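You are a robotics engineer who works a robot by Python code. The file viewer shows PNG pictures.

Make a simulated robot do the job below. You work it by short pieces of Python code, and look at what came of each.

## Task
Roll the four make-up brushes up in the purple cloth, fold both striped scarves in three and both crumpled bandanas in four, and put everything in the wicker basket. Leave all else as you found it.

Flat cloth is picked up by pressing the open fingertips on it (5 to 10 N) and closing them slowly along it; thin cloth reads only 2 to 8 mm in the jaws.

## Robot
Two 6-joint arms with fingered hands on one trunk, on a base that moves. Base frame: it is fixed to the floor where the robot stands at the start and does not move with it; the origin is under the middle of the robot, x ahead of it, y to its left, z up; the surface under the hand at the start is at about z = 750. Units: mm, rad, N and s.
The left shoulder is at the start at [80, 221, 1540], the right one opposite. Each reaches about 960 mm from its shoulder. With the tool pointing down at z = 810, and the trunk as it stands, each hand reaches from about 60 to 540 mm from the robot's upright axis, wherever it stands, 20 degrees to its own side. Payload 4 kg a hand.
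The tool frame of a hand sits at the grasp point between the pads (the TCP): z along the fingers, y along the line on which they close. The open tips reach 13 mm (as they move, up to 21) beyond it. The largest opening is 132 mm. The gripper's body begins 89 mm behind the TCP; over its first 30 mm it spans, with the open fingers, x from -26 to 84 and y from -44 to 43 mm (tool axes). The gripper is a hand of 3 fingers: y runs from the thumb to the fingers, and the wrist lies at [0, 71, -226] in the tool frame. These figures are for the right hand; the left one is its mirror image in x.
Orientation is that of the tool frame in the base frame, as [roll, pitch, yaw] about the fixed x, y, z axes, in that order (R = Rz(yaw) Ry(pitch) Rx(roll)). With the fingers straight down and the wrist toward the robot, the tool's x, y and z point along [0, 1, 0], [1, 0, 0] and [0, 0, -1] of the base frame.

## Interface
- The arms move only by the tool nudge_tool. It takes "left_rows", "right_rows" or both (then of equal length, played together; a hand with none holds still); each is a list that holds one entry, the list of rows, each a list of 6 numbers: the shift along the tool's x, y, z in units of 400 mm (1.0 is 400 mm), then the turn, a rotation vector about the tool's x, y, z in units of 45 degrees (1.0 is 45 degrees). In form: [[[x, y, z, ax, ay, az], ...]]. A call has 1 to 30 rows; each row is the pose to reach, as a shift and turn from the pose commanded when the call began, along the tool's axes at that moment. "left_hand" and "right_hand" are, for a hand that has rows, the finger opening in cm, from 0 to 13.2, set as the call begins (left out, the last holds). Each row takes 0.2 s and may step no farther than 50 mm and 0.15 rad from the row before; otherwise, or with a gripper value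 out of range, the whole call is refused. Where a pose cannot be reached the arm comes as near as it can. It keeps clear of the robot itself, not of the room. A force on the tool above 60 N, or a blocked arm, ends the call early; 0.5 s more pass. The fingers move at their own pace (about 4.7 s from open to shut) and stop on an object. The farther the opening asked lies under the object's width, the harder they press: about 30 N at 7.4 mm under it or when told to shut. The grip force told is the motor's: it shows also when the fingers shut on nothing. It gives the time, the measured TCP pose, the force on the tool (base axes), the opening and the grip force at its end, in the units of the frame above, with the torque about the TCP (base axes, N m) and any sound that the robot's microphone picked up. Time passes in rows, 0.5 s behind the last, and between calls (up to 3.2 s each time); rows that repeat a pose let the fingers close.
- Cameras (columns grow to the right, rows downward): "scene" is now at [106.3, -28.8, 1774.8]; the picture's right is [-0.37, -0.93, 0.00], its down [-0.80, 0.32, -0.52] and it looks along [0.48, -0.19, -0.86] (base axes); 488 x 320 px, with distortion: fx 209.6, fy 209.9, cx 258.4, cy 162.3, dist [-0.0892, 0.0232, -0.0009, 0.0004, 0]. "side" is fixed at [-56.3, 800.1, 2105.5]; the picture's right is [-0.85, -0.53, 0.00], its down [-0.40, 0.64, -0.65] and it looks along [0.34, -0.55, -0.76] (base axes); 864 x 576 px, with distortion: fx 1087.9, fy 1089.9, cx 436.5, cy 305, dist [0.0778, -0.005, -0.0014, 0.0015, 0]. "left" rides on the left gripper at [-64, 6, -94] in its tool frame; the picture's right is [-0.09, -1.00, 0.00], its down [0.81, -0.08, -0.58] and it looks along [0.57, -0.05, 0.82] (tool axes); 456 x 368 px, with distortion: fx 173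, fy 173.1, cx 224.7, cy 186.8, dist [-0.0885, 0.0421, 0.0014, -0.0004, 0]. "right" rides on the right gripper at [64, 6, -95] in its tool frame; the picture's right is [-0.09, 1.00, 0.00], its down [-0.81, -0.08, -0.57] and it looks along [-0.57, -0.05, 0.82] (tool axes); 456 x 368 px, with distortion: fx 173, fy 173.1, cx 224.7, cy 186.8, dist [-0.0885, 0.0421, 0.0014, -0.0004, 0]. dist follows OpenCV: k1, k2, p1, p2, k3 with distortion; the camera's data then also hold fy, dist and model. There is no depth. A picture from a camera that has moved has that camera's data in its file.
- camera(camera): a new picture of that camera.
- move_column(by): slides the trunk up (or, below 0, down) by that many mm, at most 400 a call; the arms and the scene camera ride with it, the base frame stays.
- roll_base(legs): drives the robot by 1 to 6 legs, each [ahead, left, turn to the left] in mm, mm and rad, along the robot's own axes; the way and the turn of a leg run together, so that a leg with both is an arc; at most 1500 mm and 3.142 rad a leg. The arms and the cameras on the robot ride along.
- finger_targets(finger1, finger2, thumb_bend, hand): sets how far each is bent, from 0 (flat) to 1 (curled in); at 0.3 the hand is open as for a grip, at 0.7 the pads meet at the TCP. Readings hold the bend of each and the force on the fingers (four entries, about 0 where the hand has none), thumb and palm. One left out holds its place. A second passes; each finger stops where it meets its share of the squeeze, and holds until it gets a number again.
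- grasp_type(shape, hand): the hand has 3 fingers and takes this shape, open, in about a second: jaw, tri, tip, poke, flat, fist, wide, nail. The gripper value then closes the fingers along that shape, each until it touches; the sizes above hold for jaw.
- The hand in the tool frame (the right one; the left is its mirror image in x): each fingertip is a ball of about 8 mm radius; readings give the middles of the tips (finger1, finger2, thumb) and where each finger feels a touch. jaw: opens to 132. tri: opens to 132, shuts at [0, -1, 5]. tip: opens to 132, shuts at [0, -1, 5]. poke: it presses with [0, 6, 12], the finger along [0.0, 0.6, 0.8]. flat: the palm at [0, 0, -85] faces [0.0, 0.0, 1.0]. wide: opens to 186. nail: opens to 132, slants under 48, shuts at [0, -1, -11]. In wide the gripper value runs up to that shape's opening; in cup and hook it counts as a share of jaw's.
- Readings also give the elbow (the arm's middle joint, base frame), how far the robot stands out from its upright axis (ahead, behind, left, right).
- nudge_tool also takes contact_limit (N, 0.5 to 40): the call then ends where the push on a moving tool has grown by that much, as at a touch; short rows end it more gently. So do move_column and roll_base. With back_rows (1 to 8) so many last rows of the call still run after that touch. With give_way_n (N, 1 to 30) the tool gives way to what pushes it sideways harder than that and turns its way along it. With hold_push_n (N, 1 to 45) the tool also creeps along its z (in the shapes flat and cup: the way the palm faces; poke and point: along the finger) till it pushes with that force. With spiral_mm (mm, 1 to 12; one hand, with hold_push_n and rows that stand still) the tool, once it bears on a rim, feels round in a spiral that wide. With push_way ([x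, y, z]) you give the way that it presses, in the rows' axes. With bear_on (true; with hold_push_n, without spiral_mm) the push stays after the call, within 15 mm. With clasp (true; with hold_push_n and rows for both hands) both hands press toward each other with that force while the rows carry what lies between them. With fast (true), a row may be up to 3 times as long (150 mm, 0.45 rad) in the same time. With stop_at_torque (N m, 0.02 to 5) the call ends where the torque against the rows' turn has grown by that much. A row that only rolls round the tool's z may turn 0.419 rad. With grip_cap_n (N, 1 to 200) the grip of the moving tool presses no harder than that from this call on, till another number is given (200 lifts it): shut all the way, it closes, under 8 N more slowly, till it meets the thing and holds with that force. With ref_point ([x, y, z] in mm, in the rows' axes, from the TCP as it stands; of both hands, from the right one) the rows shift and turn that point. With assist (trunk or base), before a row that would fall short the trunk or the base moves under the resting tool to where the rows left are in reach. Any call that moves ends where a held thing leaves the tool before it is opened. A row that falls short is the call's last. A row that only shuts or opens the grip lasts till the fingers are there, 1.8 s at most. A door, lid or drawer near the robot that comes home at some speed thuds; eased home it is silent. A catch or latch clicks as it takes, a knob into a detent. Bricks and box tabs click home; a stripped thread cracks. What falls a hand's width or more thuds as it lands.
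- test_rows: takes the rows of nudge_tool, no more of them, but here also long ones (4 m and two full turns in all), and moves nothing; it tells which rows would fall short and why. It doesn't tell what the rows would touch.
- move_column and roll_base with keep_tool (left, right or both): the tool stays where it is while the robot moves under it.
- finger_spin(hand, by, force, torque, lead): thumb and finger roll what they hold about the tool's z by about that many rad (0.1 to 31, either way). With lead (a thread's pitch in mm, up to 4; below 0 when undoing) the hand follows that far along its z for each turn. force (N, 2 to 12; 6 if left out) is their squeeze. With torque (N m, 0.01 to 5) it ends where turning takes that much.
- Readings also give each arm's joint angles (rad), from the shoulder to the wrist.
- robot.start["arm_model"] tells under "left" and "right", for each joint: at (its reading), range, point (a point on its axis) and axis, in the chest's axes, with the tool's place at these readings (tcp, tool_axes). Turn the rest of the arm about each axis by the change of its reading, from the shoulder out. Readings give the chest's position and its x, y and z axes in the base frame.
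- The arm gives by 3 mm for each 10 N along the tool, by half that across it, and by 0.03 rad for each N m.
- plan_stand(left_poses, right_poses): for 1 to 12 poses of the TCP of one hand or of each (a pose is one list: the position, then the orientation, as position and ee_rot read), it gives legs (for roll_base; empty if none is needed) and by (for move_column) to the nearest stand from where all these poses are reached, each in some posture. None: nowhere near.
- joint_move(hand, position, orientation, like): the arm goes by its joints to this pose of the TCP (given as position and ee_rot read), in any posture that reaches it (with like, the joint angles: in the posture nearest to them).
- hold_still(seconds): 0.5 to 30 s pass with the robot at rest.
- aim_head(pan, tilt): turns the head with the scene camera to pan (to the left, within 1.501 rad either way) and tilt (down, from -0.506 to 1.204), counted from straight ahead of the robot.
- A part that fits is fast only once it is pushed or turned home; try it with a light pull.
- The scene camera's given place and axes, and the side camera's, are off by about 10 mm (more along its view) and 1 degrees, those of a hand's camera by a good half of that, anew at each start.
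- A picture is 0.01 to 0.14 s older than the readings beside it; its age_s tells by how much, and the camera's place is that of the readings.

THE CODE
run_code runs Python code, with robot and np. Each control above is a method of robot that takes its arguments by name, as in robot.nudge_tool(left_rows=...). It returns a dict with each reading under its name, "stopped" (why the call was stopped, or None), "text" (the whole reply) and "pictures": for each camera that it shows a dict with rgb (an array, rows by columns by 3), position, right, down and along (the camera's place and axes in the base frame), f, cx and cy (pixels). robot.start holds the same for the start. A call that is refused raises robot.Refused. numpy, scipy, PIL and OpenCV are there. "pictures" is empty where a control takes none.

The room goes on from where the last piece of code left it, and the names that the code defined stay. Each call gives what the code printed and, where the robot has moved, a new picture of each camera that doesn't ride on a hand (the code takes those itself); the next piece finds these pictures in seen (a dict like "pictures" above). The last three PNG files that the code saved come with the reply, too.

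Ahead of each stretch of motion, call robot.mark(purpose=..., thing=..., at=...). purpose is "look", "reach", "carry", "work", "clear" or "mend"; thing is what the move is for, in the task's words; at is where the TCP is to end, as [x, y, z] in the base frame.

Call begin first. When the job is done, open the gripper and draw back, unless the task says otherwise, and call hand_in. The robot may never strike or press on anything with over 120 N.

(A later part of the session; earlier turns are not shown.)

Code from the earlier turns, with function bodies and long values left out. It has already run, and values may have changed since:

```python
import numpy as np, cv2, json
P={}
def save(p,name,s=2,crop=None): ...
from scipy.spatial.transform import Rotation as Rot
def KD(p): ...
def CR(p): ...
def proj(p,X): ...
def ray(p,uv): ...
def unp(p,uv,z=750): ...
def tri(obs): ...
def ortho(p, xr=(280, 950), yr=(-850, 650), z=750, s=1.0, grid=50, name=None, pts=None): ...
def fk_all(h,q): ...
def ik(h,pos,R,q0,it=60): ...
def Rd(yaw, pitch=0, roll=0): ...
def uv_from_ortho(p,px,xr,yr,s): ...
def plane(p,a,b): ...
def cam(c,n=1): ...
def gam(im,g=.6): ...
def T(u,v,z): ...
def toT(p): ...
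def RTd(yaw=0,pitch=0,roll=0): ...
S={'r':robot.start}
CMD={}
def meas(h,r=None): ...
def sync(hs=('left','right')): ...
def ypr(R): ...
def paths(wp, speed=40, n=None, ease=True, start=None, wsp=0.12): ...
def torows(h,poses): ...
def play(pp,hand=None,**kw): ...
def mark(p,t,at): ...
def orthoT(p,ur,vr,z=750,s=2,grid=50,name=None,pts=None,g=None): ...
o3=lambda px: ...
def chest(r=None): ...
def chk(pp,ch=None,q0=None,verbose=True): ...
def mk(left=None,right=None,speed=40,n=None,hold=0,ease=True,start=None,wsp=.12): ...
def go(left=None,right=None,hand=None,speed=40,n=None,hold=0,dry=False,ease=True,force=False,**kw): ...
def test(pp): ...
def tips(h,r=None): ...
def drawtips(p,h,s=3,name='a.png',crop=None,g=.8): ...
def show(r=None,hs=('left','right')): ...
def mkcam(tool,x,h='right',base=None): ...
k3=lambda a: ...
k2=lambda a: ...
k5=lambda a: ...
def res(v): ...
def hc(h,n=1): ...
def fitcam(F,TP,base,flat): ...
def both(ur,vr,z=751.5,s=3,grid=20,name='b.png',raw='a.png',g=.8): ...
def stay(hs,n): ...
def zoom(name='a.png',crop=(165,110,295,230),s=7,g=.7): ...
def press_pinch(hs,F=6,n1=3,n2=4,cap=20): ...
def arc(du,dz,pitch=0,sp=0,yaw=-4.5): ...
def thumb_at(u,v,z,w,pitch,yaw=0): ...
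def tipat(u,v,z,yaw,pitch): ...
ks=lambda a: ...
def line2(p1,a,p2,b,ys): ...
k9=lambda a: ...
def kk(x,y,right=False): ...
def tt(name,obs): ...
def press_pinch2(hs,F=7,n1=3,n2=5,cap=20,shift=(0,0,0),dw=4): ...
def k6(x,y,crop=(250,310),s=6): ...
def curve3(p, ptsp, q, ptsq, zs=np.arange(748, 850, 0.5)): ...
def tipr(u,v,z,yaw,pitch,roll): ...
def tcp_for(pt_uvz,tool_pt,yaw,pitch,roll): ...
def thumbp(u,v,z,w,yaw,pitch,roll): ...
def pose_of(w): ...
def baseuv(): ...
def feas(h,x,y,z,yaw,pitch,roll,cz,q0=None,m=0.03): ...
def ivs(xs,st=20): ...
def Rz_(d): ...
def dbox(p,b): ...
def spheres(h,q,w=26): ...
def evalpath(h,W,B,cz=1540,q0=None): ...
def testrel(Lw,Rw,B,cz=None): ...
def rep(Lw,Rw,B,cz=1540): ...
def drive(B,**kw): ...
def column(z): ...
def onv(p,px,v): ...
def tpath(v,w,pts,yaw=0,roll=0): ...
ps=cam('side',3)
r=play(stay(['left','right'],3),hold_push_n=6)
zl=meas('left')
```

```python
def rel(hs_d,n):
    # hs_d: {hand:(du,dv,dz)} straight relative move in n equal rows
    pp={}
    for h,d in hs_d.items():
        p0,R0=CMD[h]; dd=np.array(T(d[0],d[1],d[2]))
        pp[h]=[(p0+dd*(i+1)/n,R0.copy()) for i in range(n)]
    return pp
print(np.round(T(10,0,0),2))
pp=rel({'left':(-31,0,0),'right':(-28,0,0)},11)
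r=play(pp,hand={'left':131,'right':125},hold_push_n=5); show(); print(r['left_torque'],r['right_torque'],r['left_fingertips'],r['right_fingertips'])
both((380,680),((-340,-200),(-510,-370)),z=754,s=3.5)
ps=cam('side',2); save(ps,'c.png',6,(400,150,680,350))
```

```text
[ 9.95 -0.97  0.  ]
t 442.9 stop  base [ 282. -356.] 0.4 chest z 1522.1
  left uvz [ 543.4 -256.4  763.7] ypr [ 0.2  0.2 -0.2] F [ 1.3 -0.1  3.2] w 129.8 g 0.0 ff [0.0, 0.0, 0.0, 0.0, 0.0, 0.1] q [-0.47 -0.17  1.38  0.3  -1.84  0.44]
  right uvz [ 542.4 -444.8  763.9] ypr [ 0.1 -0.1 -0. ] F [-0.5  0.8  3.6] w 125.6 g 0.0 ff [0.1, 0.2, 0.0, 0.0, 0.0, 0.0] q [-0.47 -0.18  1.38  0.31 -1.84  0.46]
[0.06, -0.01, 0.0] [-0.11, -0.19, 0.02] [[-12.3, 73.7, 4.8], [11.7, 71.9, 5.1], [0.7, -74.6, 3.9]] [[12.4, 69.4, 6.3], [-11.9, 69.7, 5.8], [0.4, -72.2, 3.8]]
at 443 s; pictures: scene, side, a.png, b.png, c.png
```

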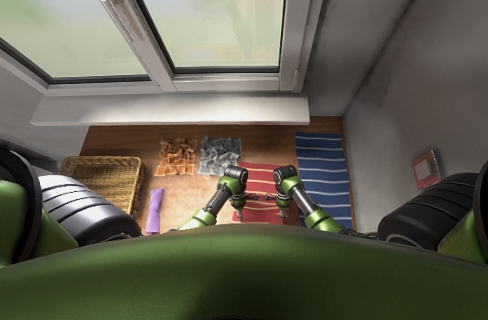

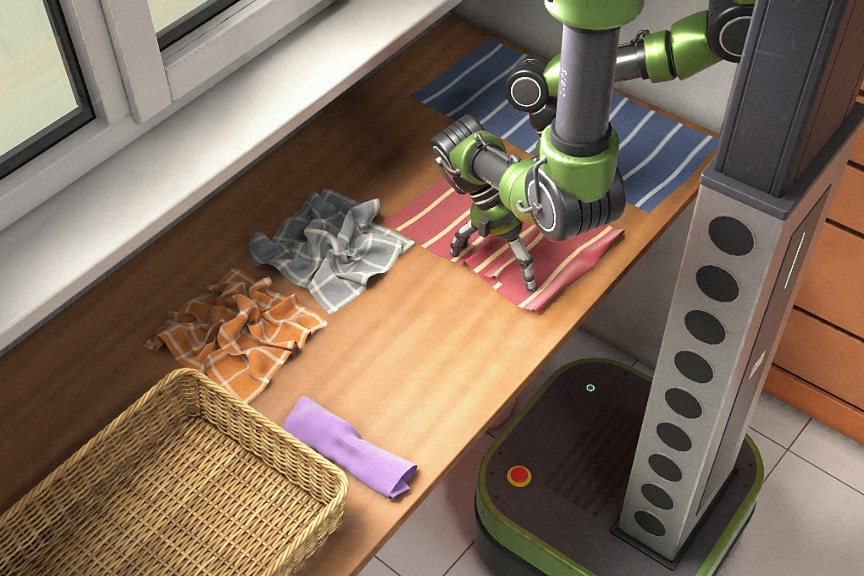

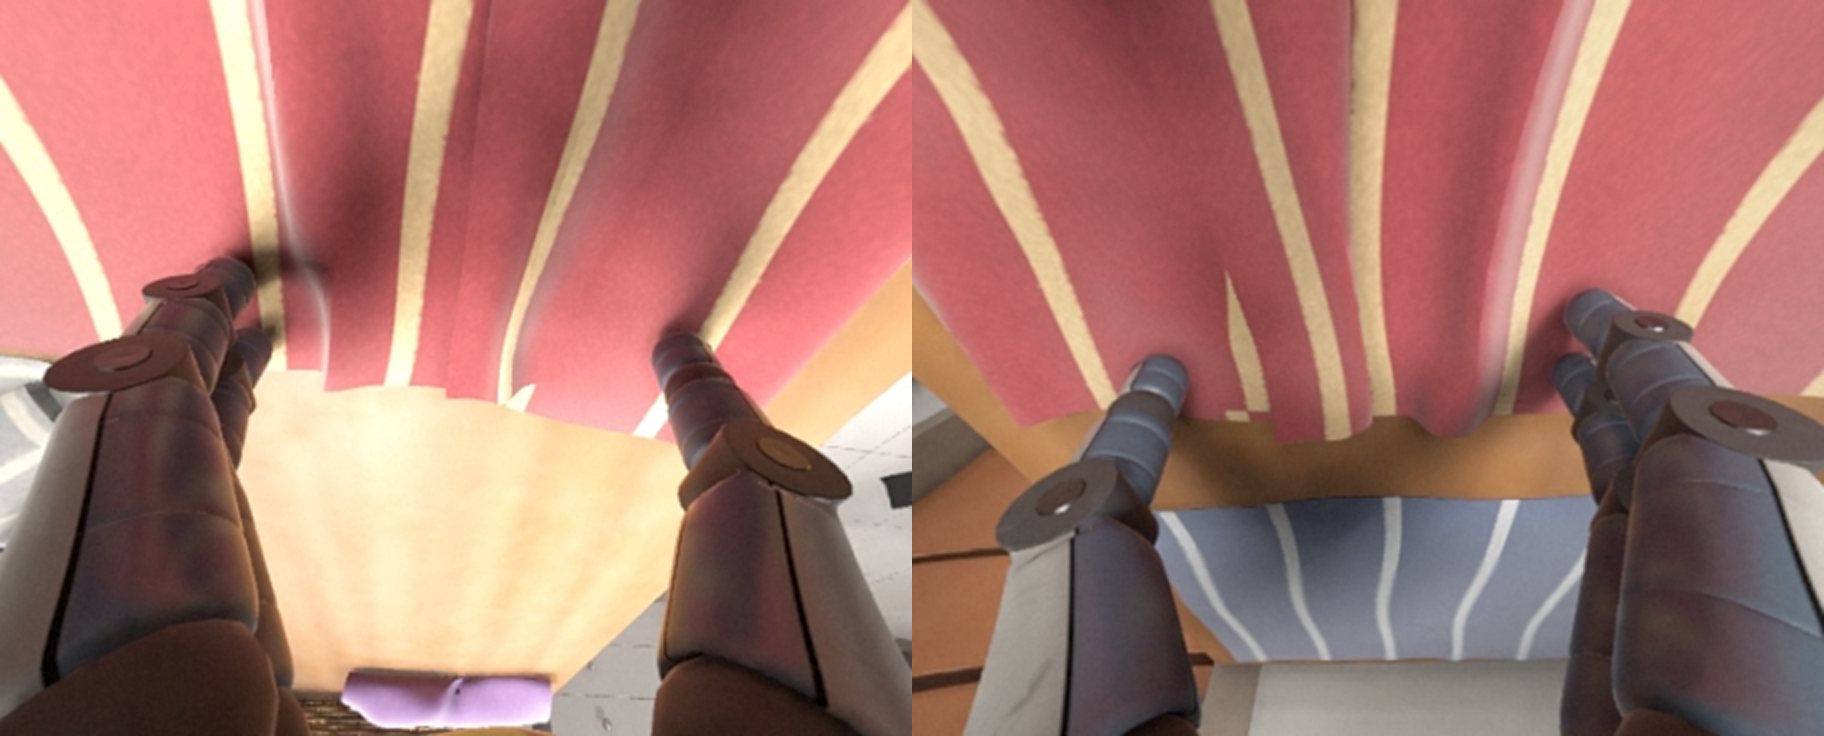

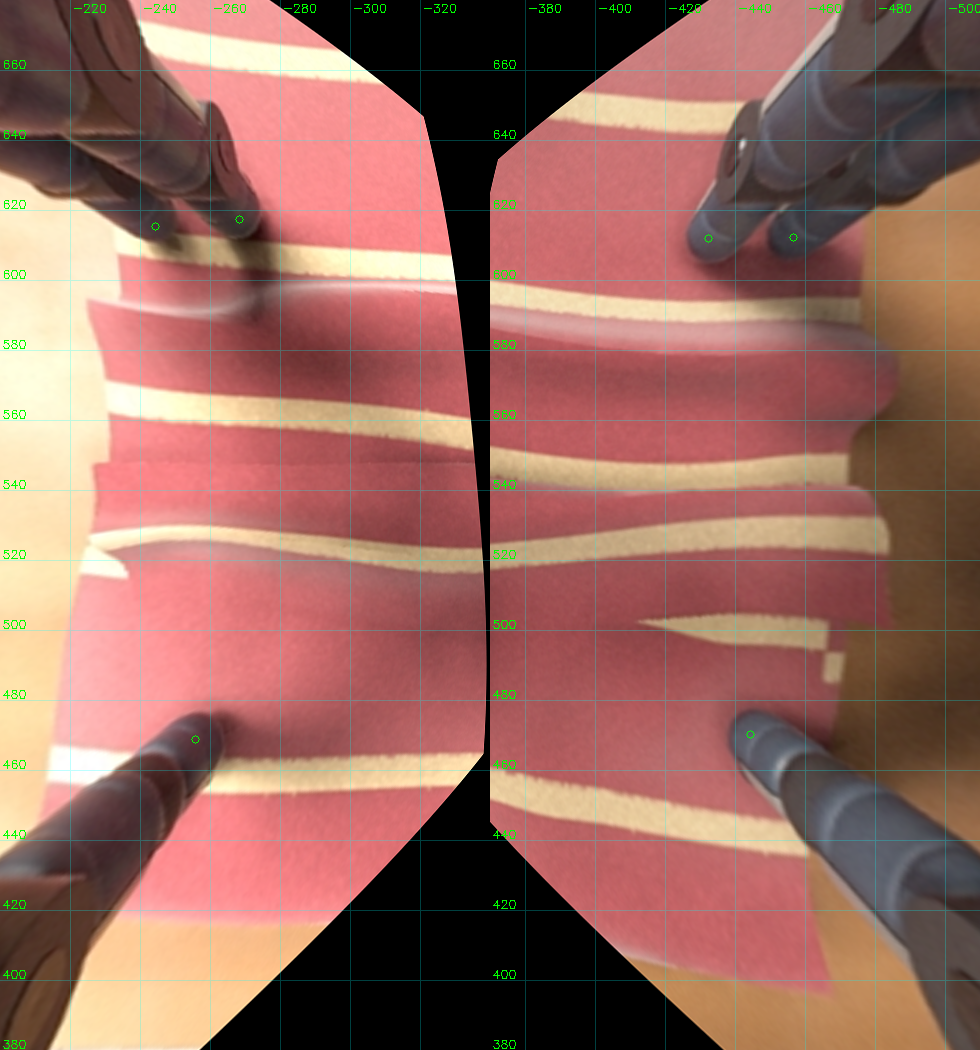

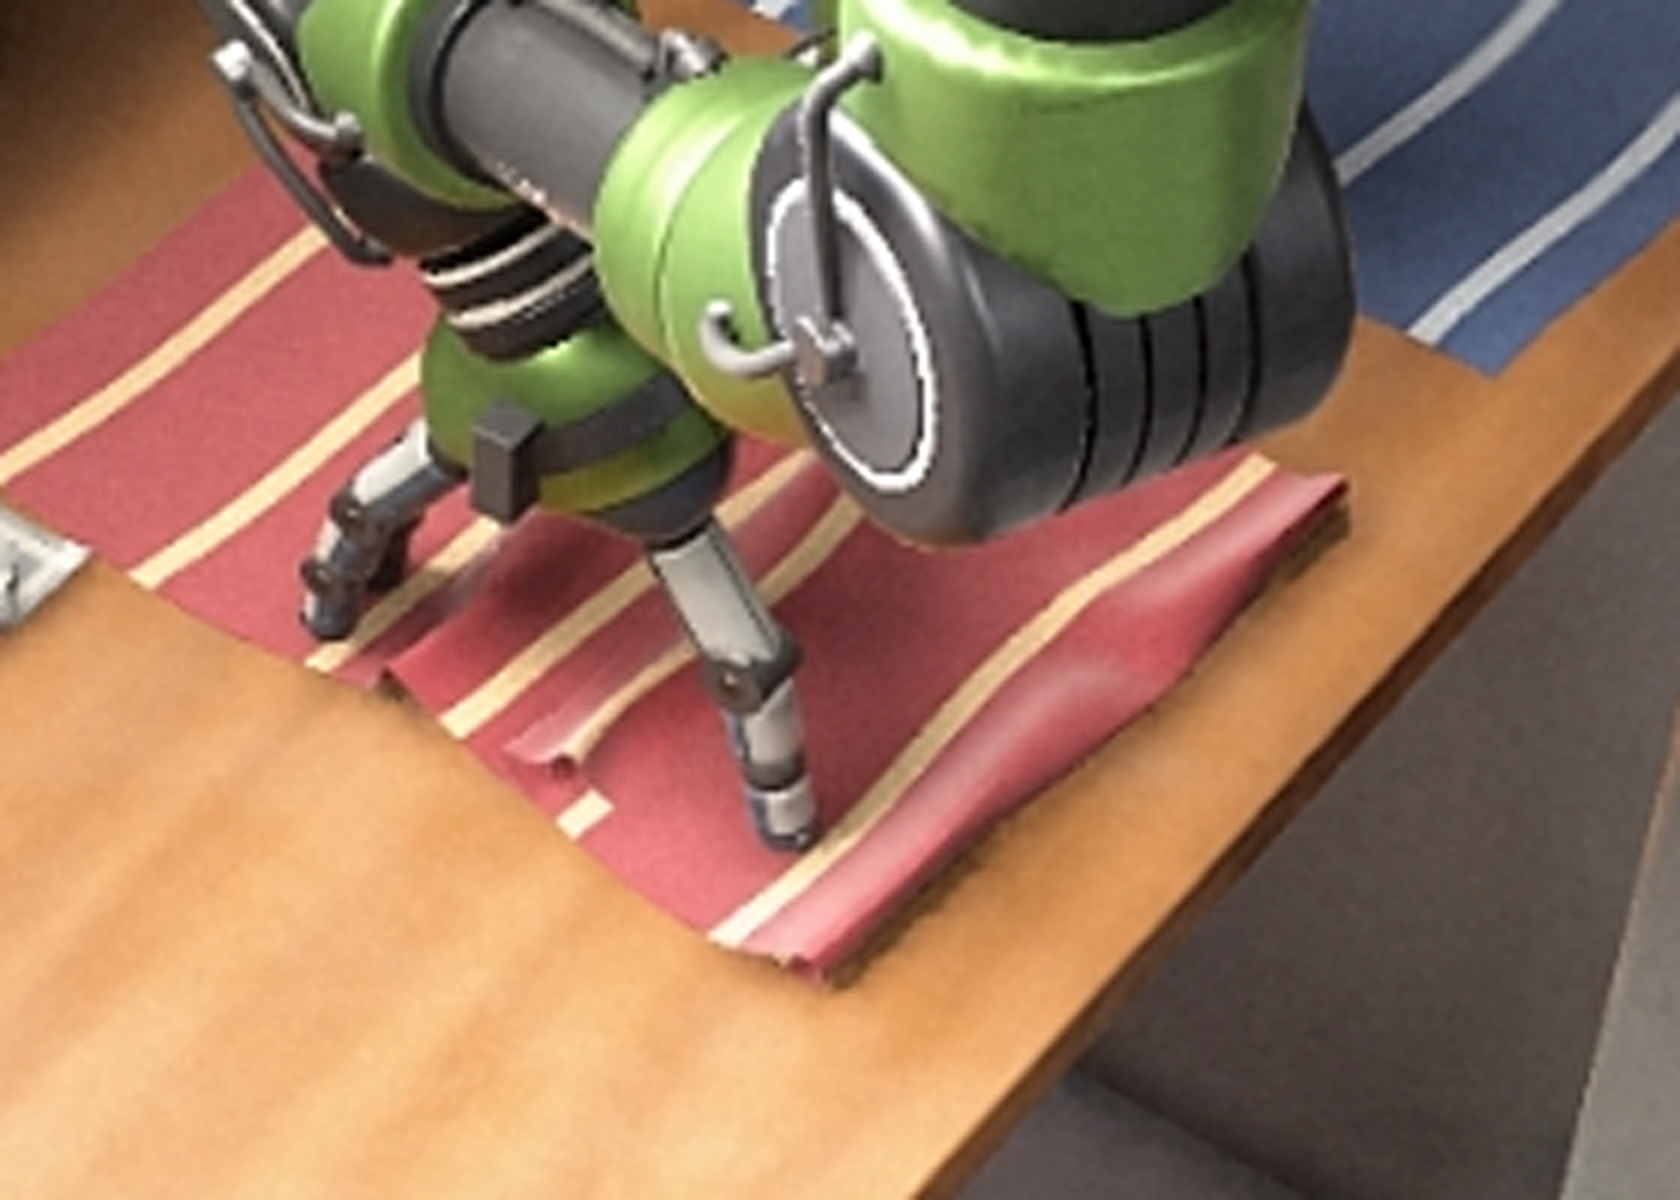

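```python
mark('mend','red striped scarf: wipe the hem open',(503,-350,767))
sync(['left','right'])
pp=go(left=[(540,-256,780,0,0,0),(520,-255,786,0,0,0),(504,-254,780,0,0,0)],right=[(539,-445,780,0,0,0),(518,-446,786,0,0,0),(501,-447,780,0,0,0)],n=20,dry=True)
# lift first, then shut on the way
r=go(left=[(541,-256,783,0,0,0)],right=[(540,-445,783,0,0,0)],n=2)
r=go(left=[(504,-254,781,0,0,0)],right=[(501,-447,781,0,0,0)],hand={'left':10,'right':10},n=19); show()
both((440,620),((-320,-200),(-500,-380)),z=757,s=5)
```

```text
chk left 20 rows; bad [] margin(rad,joint,row) (0.11, 5.0, 7.0) maxdq 0.02
 chk right 20 rows; bad [] margin(rad,joint,row) (0.12, 5.0, 10.0) maxdq 0.02
t 450.2 stop  base [ 282. -356.] 0.4 chest z 1522.2
  left uvz [ 503.5 -253.3  780.1] ypr [-0.3 -0.3  0.3] F [ 0.3 -0.1 -0.1] w 8.6 g 0.0 ff [0.0, 0.0, 0.0, 0.0, 0.0, 0.0] q [-0.53 -0.28  1.52  0.34 -1.86  0.51]
  right uvz [ 500.3 -447.7  778.9] ypr [ 0.1 -0.  -0. ] F [ 0.1  0.4 -0.1] w 10.1 g 0.1 ff [0.0, 0.0, 0.1, 0.0, 0.0, 0.0] q [-0.54 -0.29  1.53  0.35 -1.84  0.54]
at 450 s; pictures: scene, side, a.png, b.png
```

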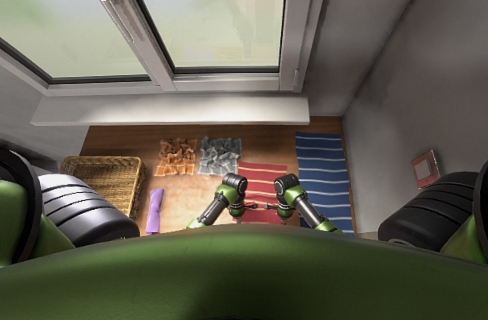

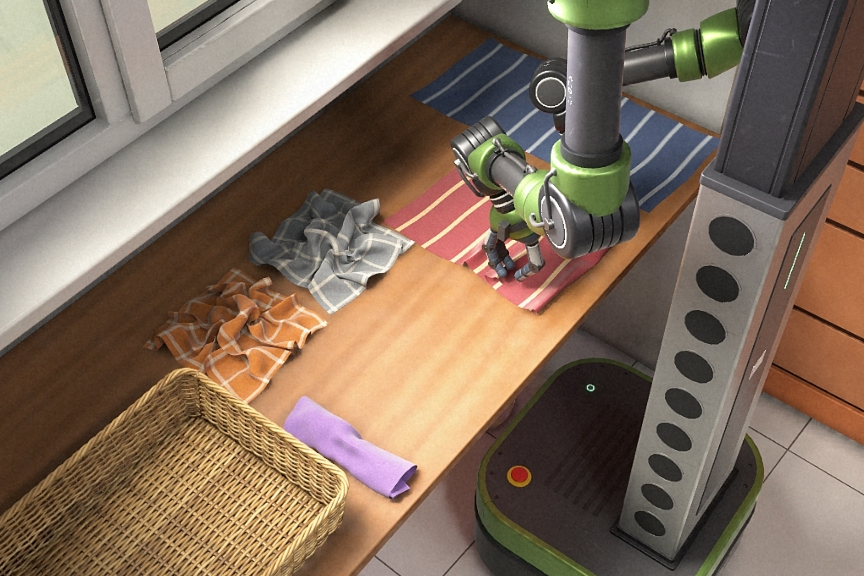

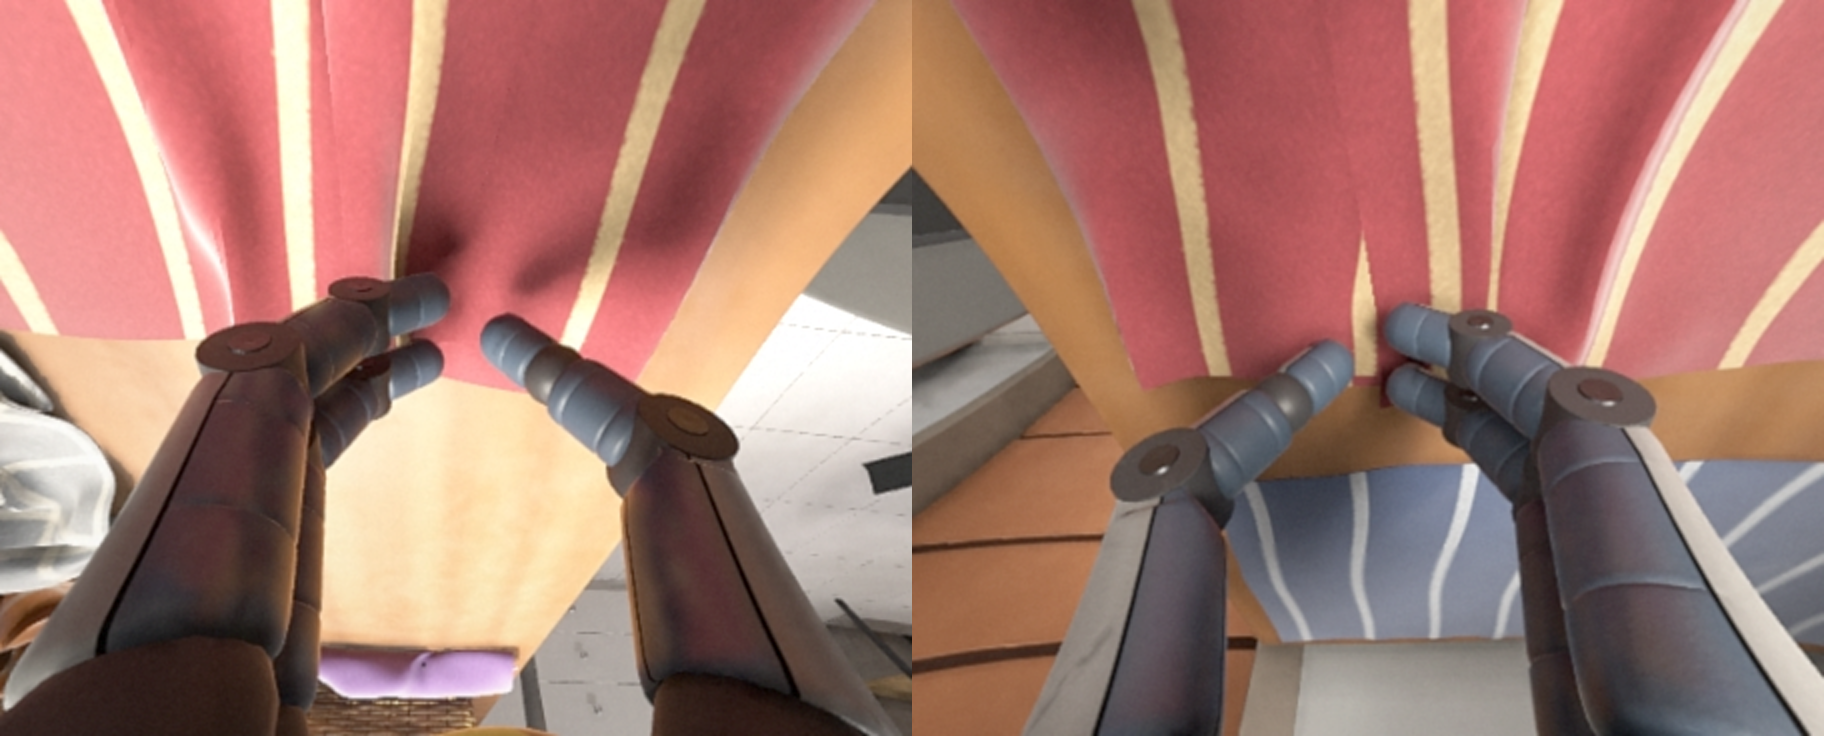

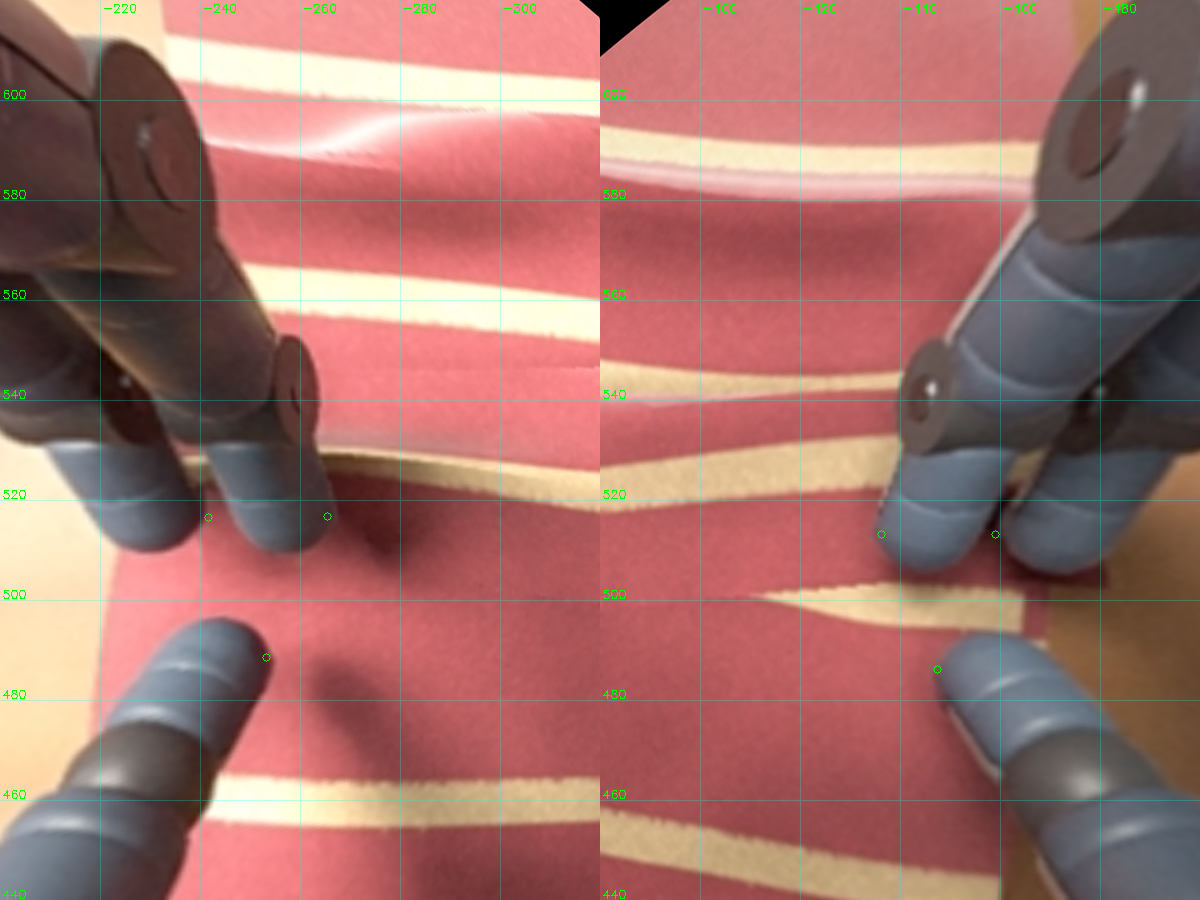

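```python
sync(['left','right'])
r=go(left=[(505,-254,767.5,0,3,0)],right=[(500.5,-447,767.5,0,3,0)],n=2)
r=play(stay(['left','right'],3),hold_push_n=6); show(); print(r['left_torque'],r['right_torque'])
def rel2(hs_d,n,dp=0,wfrac=None):
    pp={}
    for h,d in hs_d.items():
        p0,R0=CMD[h]; dd=np.array(T(d[0],d[1],d[2])); L=[]
        for i in range(n):
            f=(i+1)/n; g=f if wfrac is None else wfrac(f)
            L.append((p0+dd*f,R0@Rot.from_rotvec([-np.radians(dp)*g,0,0]).as_matrix()))
        pp[h]=L
    return pp
chkR=Rd(0,3,0)@Rot.from_rotvec([-np.radians(-2.3),0,0]).as_matrix(); print(np.round(chkR-Rd(0,0.7,0),4).max())
pp=rel2({'left':(36,0,0),'right':(36,0,0)},13,dp=-2.3,wfrac=lambda f:(1-1/(1+2.7*f))/(1-1/3.7))
assert np.abs(chkR-Rd(0,0.7,0)).max()<1e-6
r=play(pp,hand={'left':81,'right':82},hold_push_n=6); show(); print(r['left_torque'],r['right_torque'])
both((400,680),((-340,-200),(-510,-370)),z=755,s=3.5)
ps=cam('side',2); save(ps,'c.png',6,(400,150,680,350))
```

```text
t 452.3 stop  base [ 282. -356.] 0.4 chest z 1522.3
  left uvz [ 504.4 -253.7  765.8] ypr [ 0.2  3.  -0.2] F [-1.4  0.5  6.2] w 10.1 g 0.1 ff [0.0, 0.1, 0.0, 0.1, 0.0, 0.1] q [-0.55 -0.29  1.5   0.33 -1.77  0.52]
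  right uvz [ 500.1 -446.8  765.9] ypr [ 0.1  2.7 -0.1] F [-2.  -0.8  6.4] w 10.5 g 0.0 ff [0.0, 0.0, 0.1, 0.1, 0.0, 0.0] q [-0.57 -0.3   1.5   0.34 -1.76  0.55]
  extra {'left_mean force': [-0.79, 0.65, 4.49], 'right_mean force': [-1.66, -0.12, 3.73]}
[0.07, 0.05, 0.01] [0.0, -0.01, 0.01]
0.0
t 455.6 stop  base [ 282. -356.] 0.4 chest z 1522.2
  left uvz [ 540.1 -254.4  765. ] ypr [ 0.2  0.3 -0.3] F [-2.5 -0.2  5.6] w 44.3 g 0.4 ff [0.1, 0.0, 0.1, 0.1, 0.0, 0.1] q [-0.46 -0.18  1.4   0.3  -1.84  0.44]
  right uvz [ 535.8 -447.   764.5] ypr [0.2 0.4 0.1] F [-2.9  0.4  6.4] w 48.3 g 0.6 ff [0.0, 0.1, 0.0, 0.1, 3.7, 0.0] q [-0.48 -0.2   1.4   0.31 -1.83  0.46]
  extra {'right_touch': [None, None, [-1.4, -40.0, 14.3]]}
[0.09, 0.0, 0.0] [-0.07, 0.1, 0.03]
at 456 s; pictures: scene, side, a.png, b.png, c.png
```

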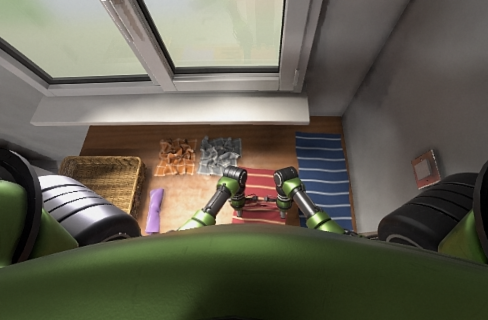

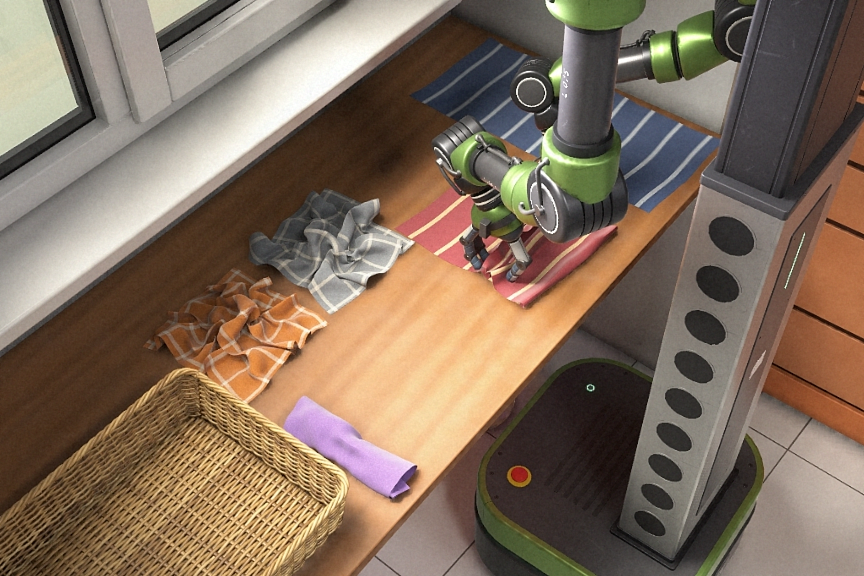

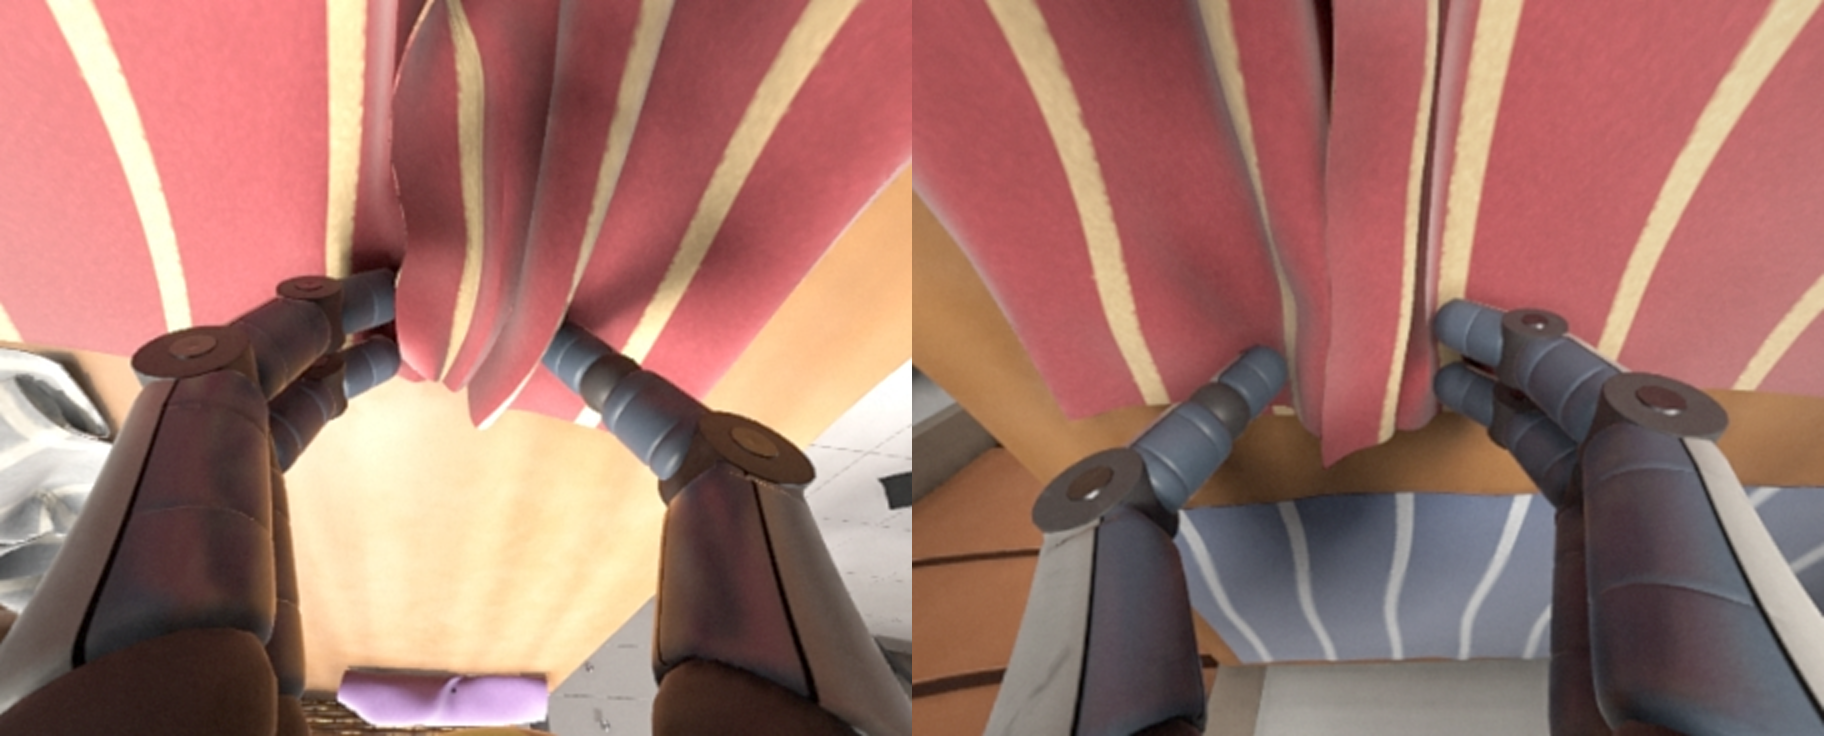

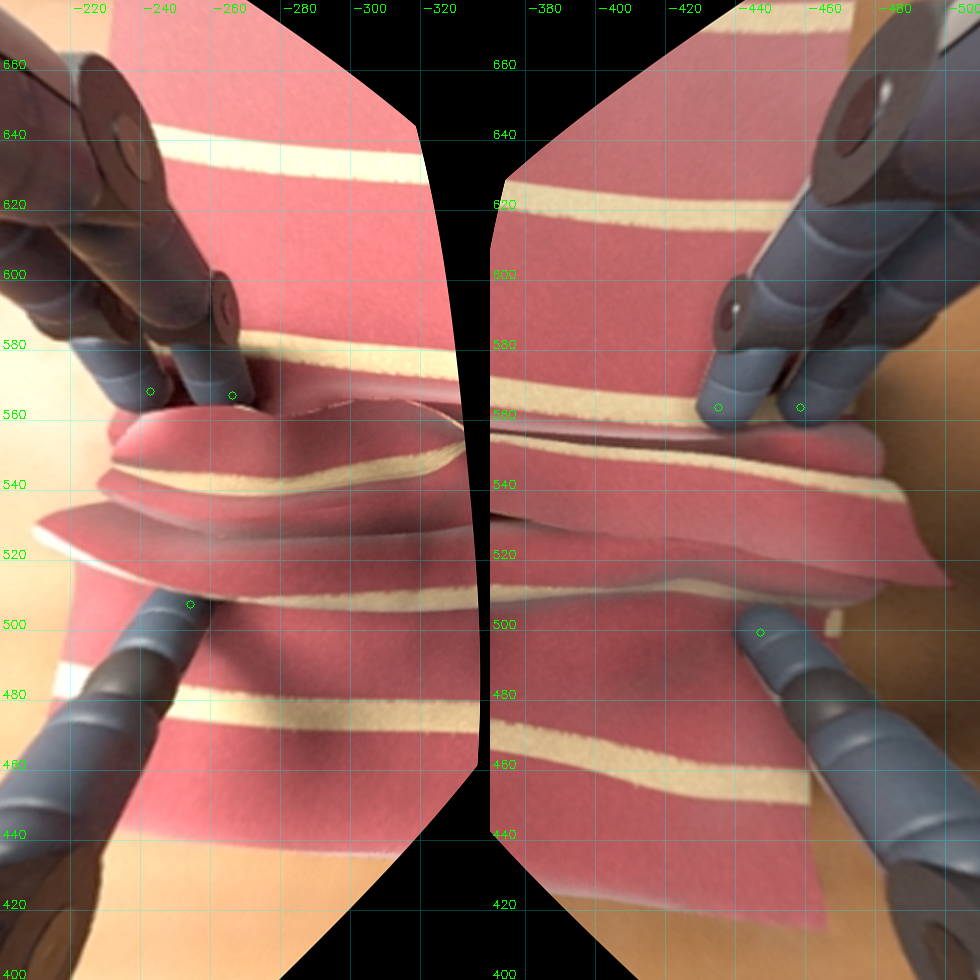

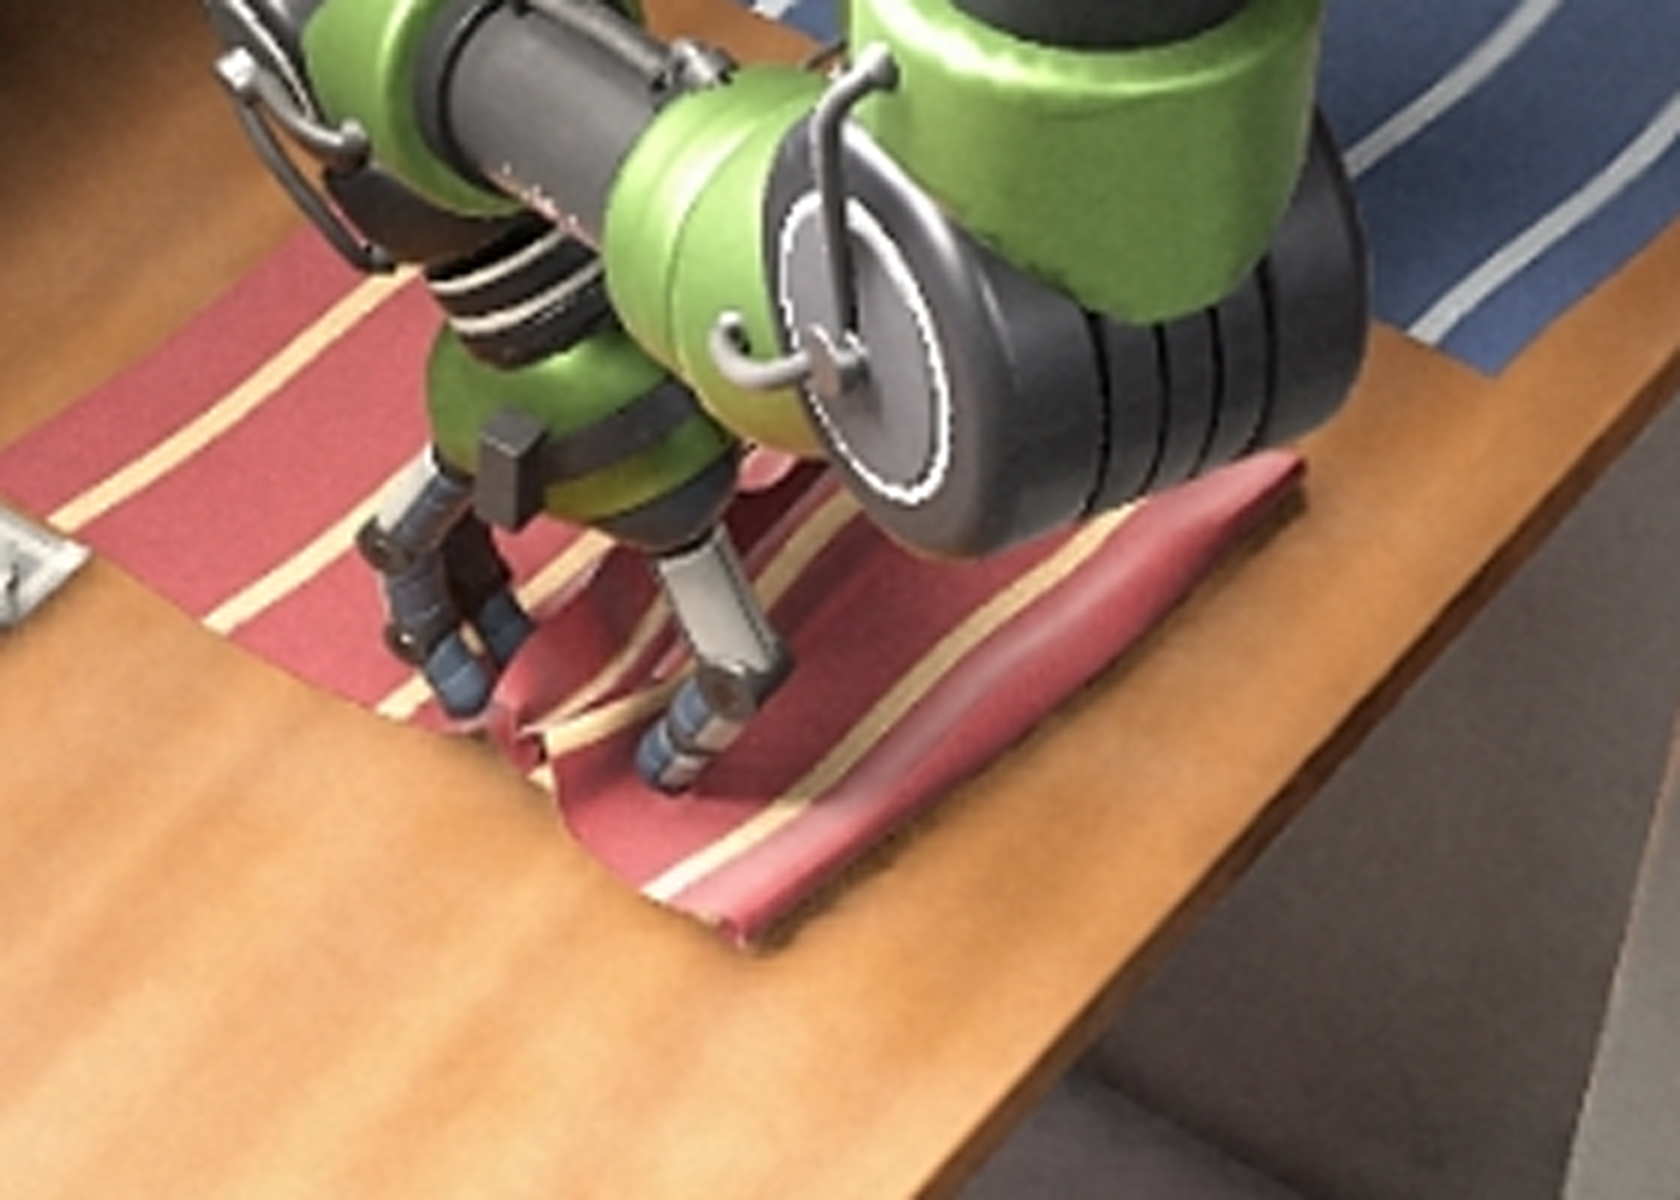

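```python
r=robot.camera(camera='left')
for k in r:
    if any(s in k for s in ('grip','bend','fingertips','grasp','position')): print(k,r[k])
print(S['r']['text'][:1500])
save(P['left'],'a.png',5,(130,0,400,260)); save(P['right'],'b.png',5,(60,0,330,260))
ps=cam('side',4); save(ps,'c.png',14,(440,235,550,315))
```

```text
t: 455.6
left_position: [513.0, -305.4, 765.0]
left_ee_rot: [3.136, 0.005, 1.478]
left_contact_force: [-2.5, 0.0, 5.6]
left_torque: [0.09, 0.0, 0.0]
left_grip_width: 44.3
left_grasp_force: 0.4
left_shape: jaw
left_bend: [0.59, 0.58, 0.55]
left_finger forces: [0.1, 0.0, 0.1, 0.1, 0.0, 0.1]
left_fingertips: [[-12.1, 26.7, 4.4], [11.5, 28.2, 5.0], [0.1, -32.8, 4.0]]
left_joint angles: [-0.463, -0.183, 0.0, 1.396, 0.302, -1.838, 0.443]
left_elbow: [321.0, -150.0, 1147.0]
right_position: [490.1, -496.6, 764.5]
right_ee_rot: [3.135, -0.002, 1.477]
right_contact_force: [-2.8, 0.7, 6.4]
right_torque: [-0.07, 0.1, 0.03]
right_grip_width: 48.3
right_grasp_force: 0.6
right_shape: jaw
right_bend: [0.58, 0.58, 0.54]
right_finger forces: [0.0, 0.1, 0.0, 0.1, 3.7, 0.0]
right_fingertips: [[11.7, 27.7, 5.5], [-11.7, 27.8, 4.5], [-0.3, -36.4, 4.4]]
right_touch: [-, -, [-1.4, -40.0, 14.3]]
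right_joint angles: [-0.476, -0.195, 0.0, 1.405, 0.312, -1.827, 0.464]
right_elbow: [275.0, -619.0, 1147.0]
left joints allow a turn about the tool's z of: [3.491, -2.269]
right joints allow a turn about the tool's z of: [2.269, -3.491]
trunk travel left (down, up): [-775.0, 65.0]
robot x, y, heading: [246.4, -381.2, -0.089]
stands out: [390.0, 290.0, 320.0, 320.0]
chest position: [248.1, -378.9, 1522.2]
chest axes: [[0.996, -0.0892, 0.0], [0.0892, 0.996, 0.0], [0.0, 0.0, 1.0]]
head pan, tilt: [0.0, 1.199]
at 456 s; pictures: a.png, b.png, c.png
```

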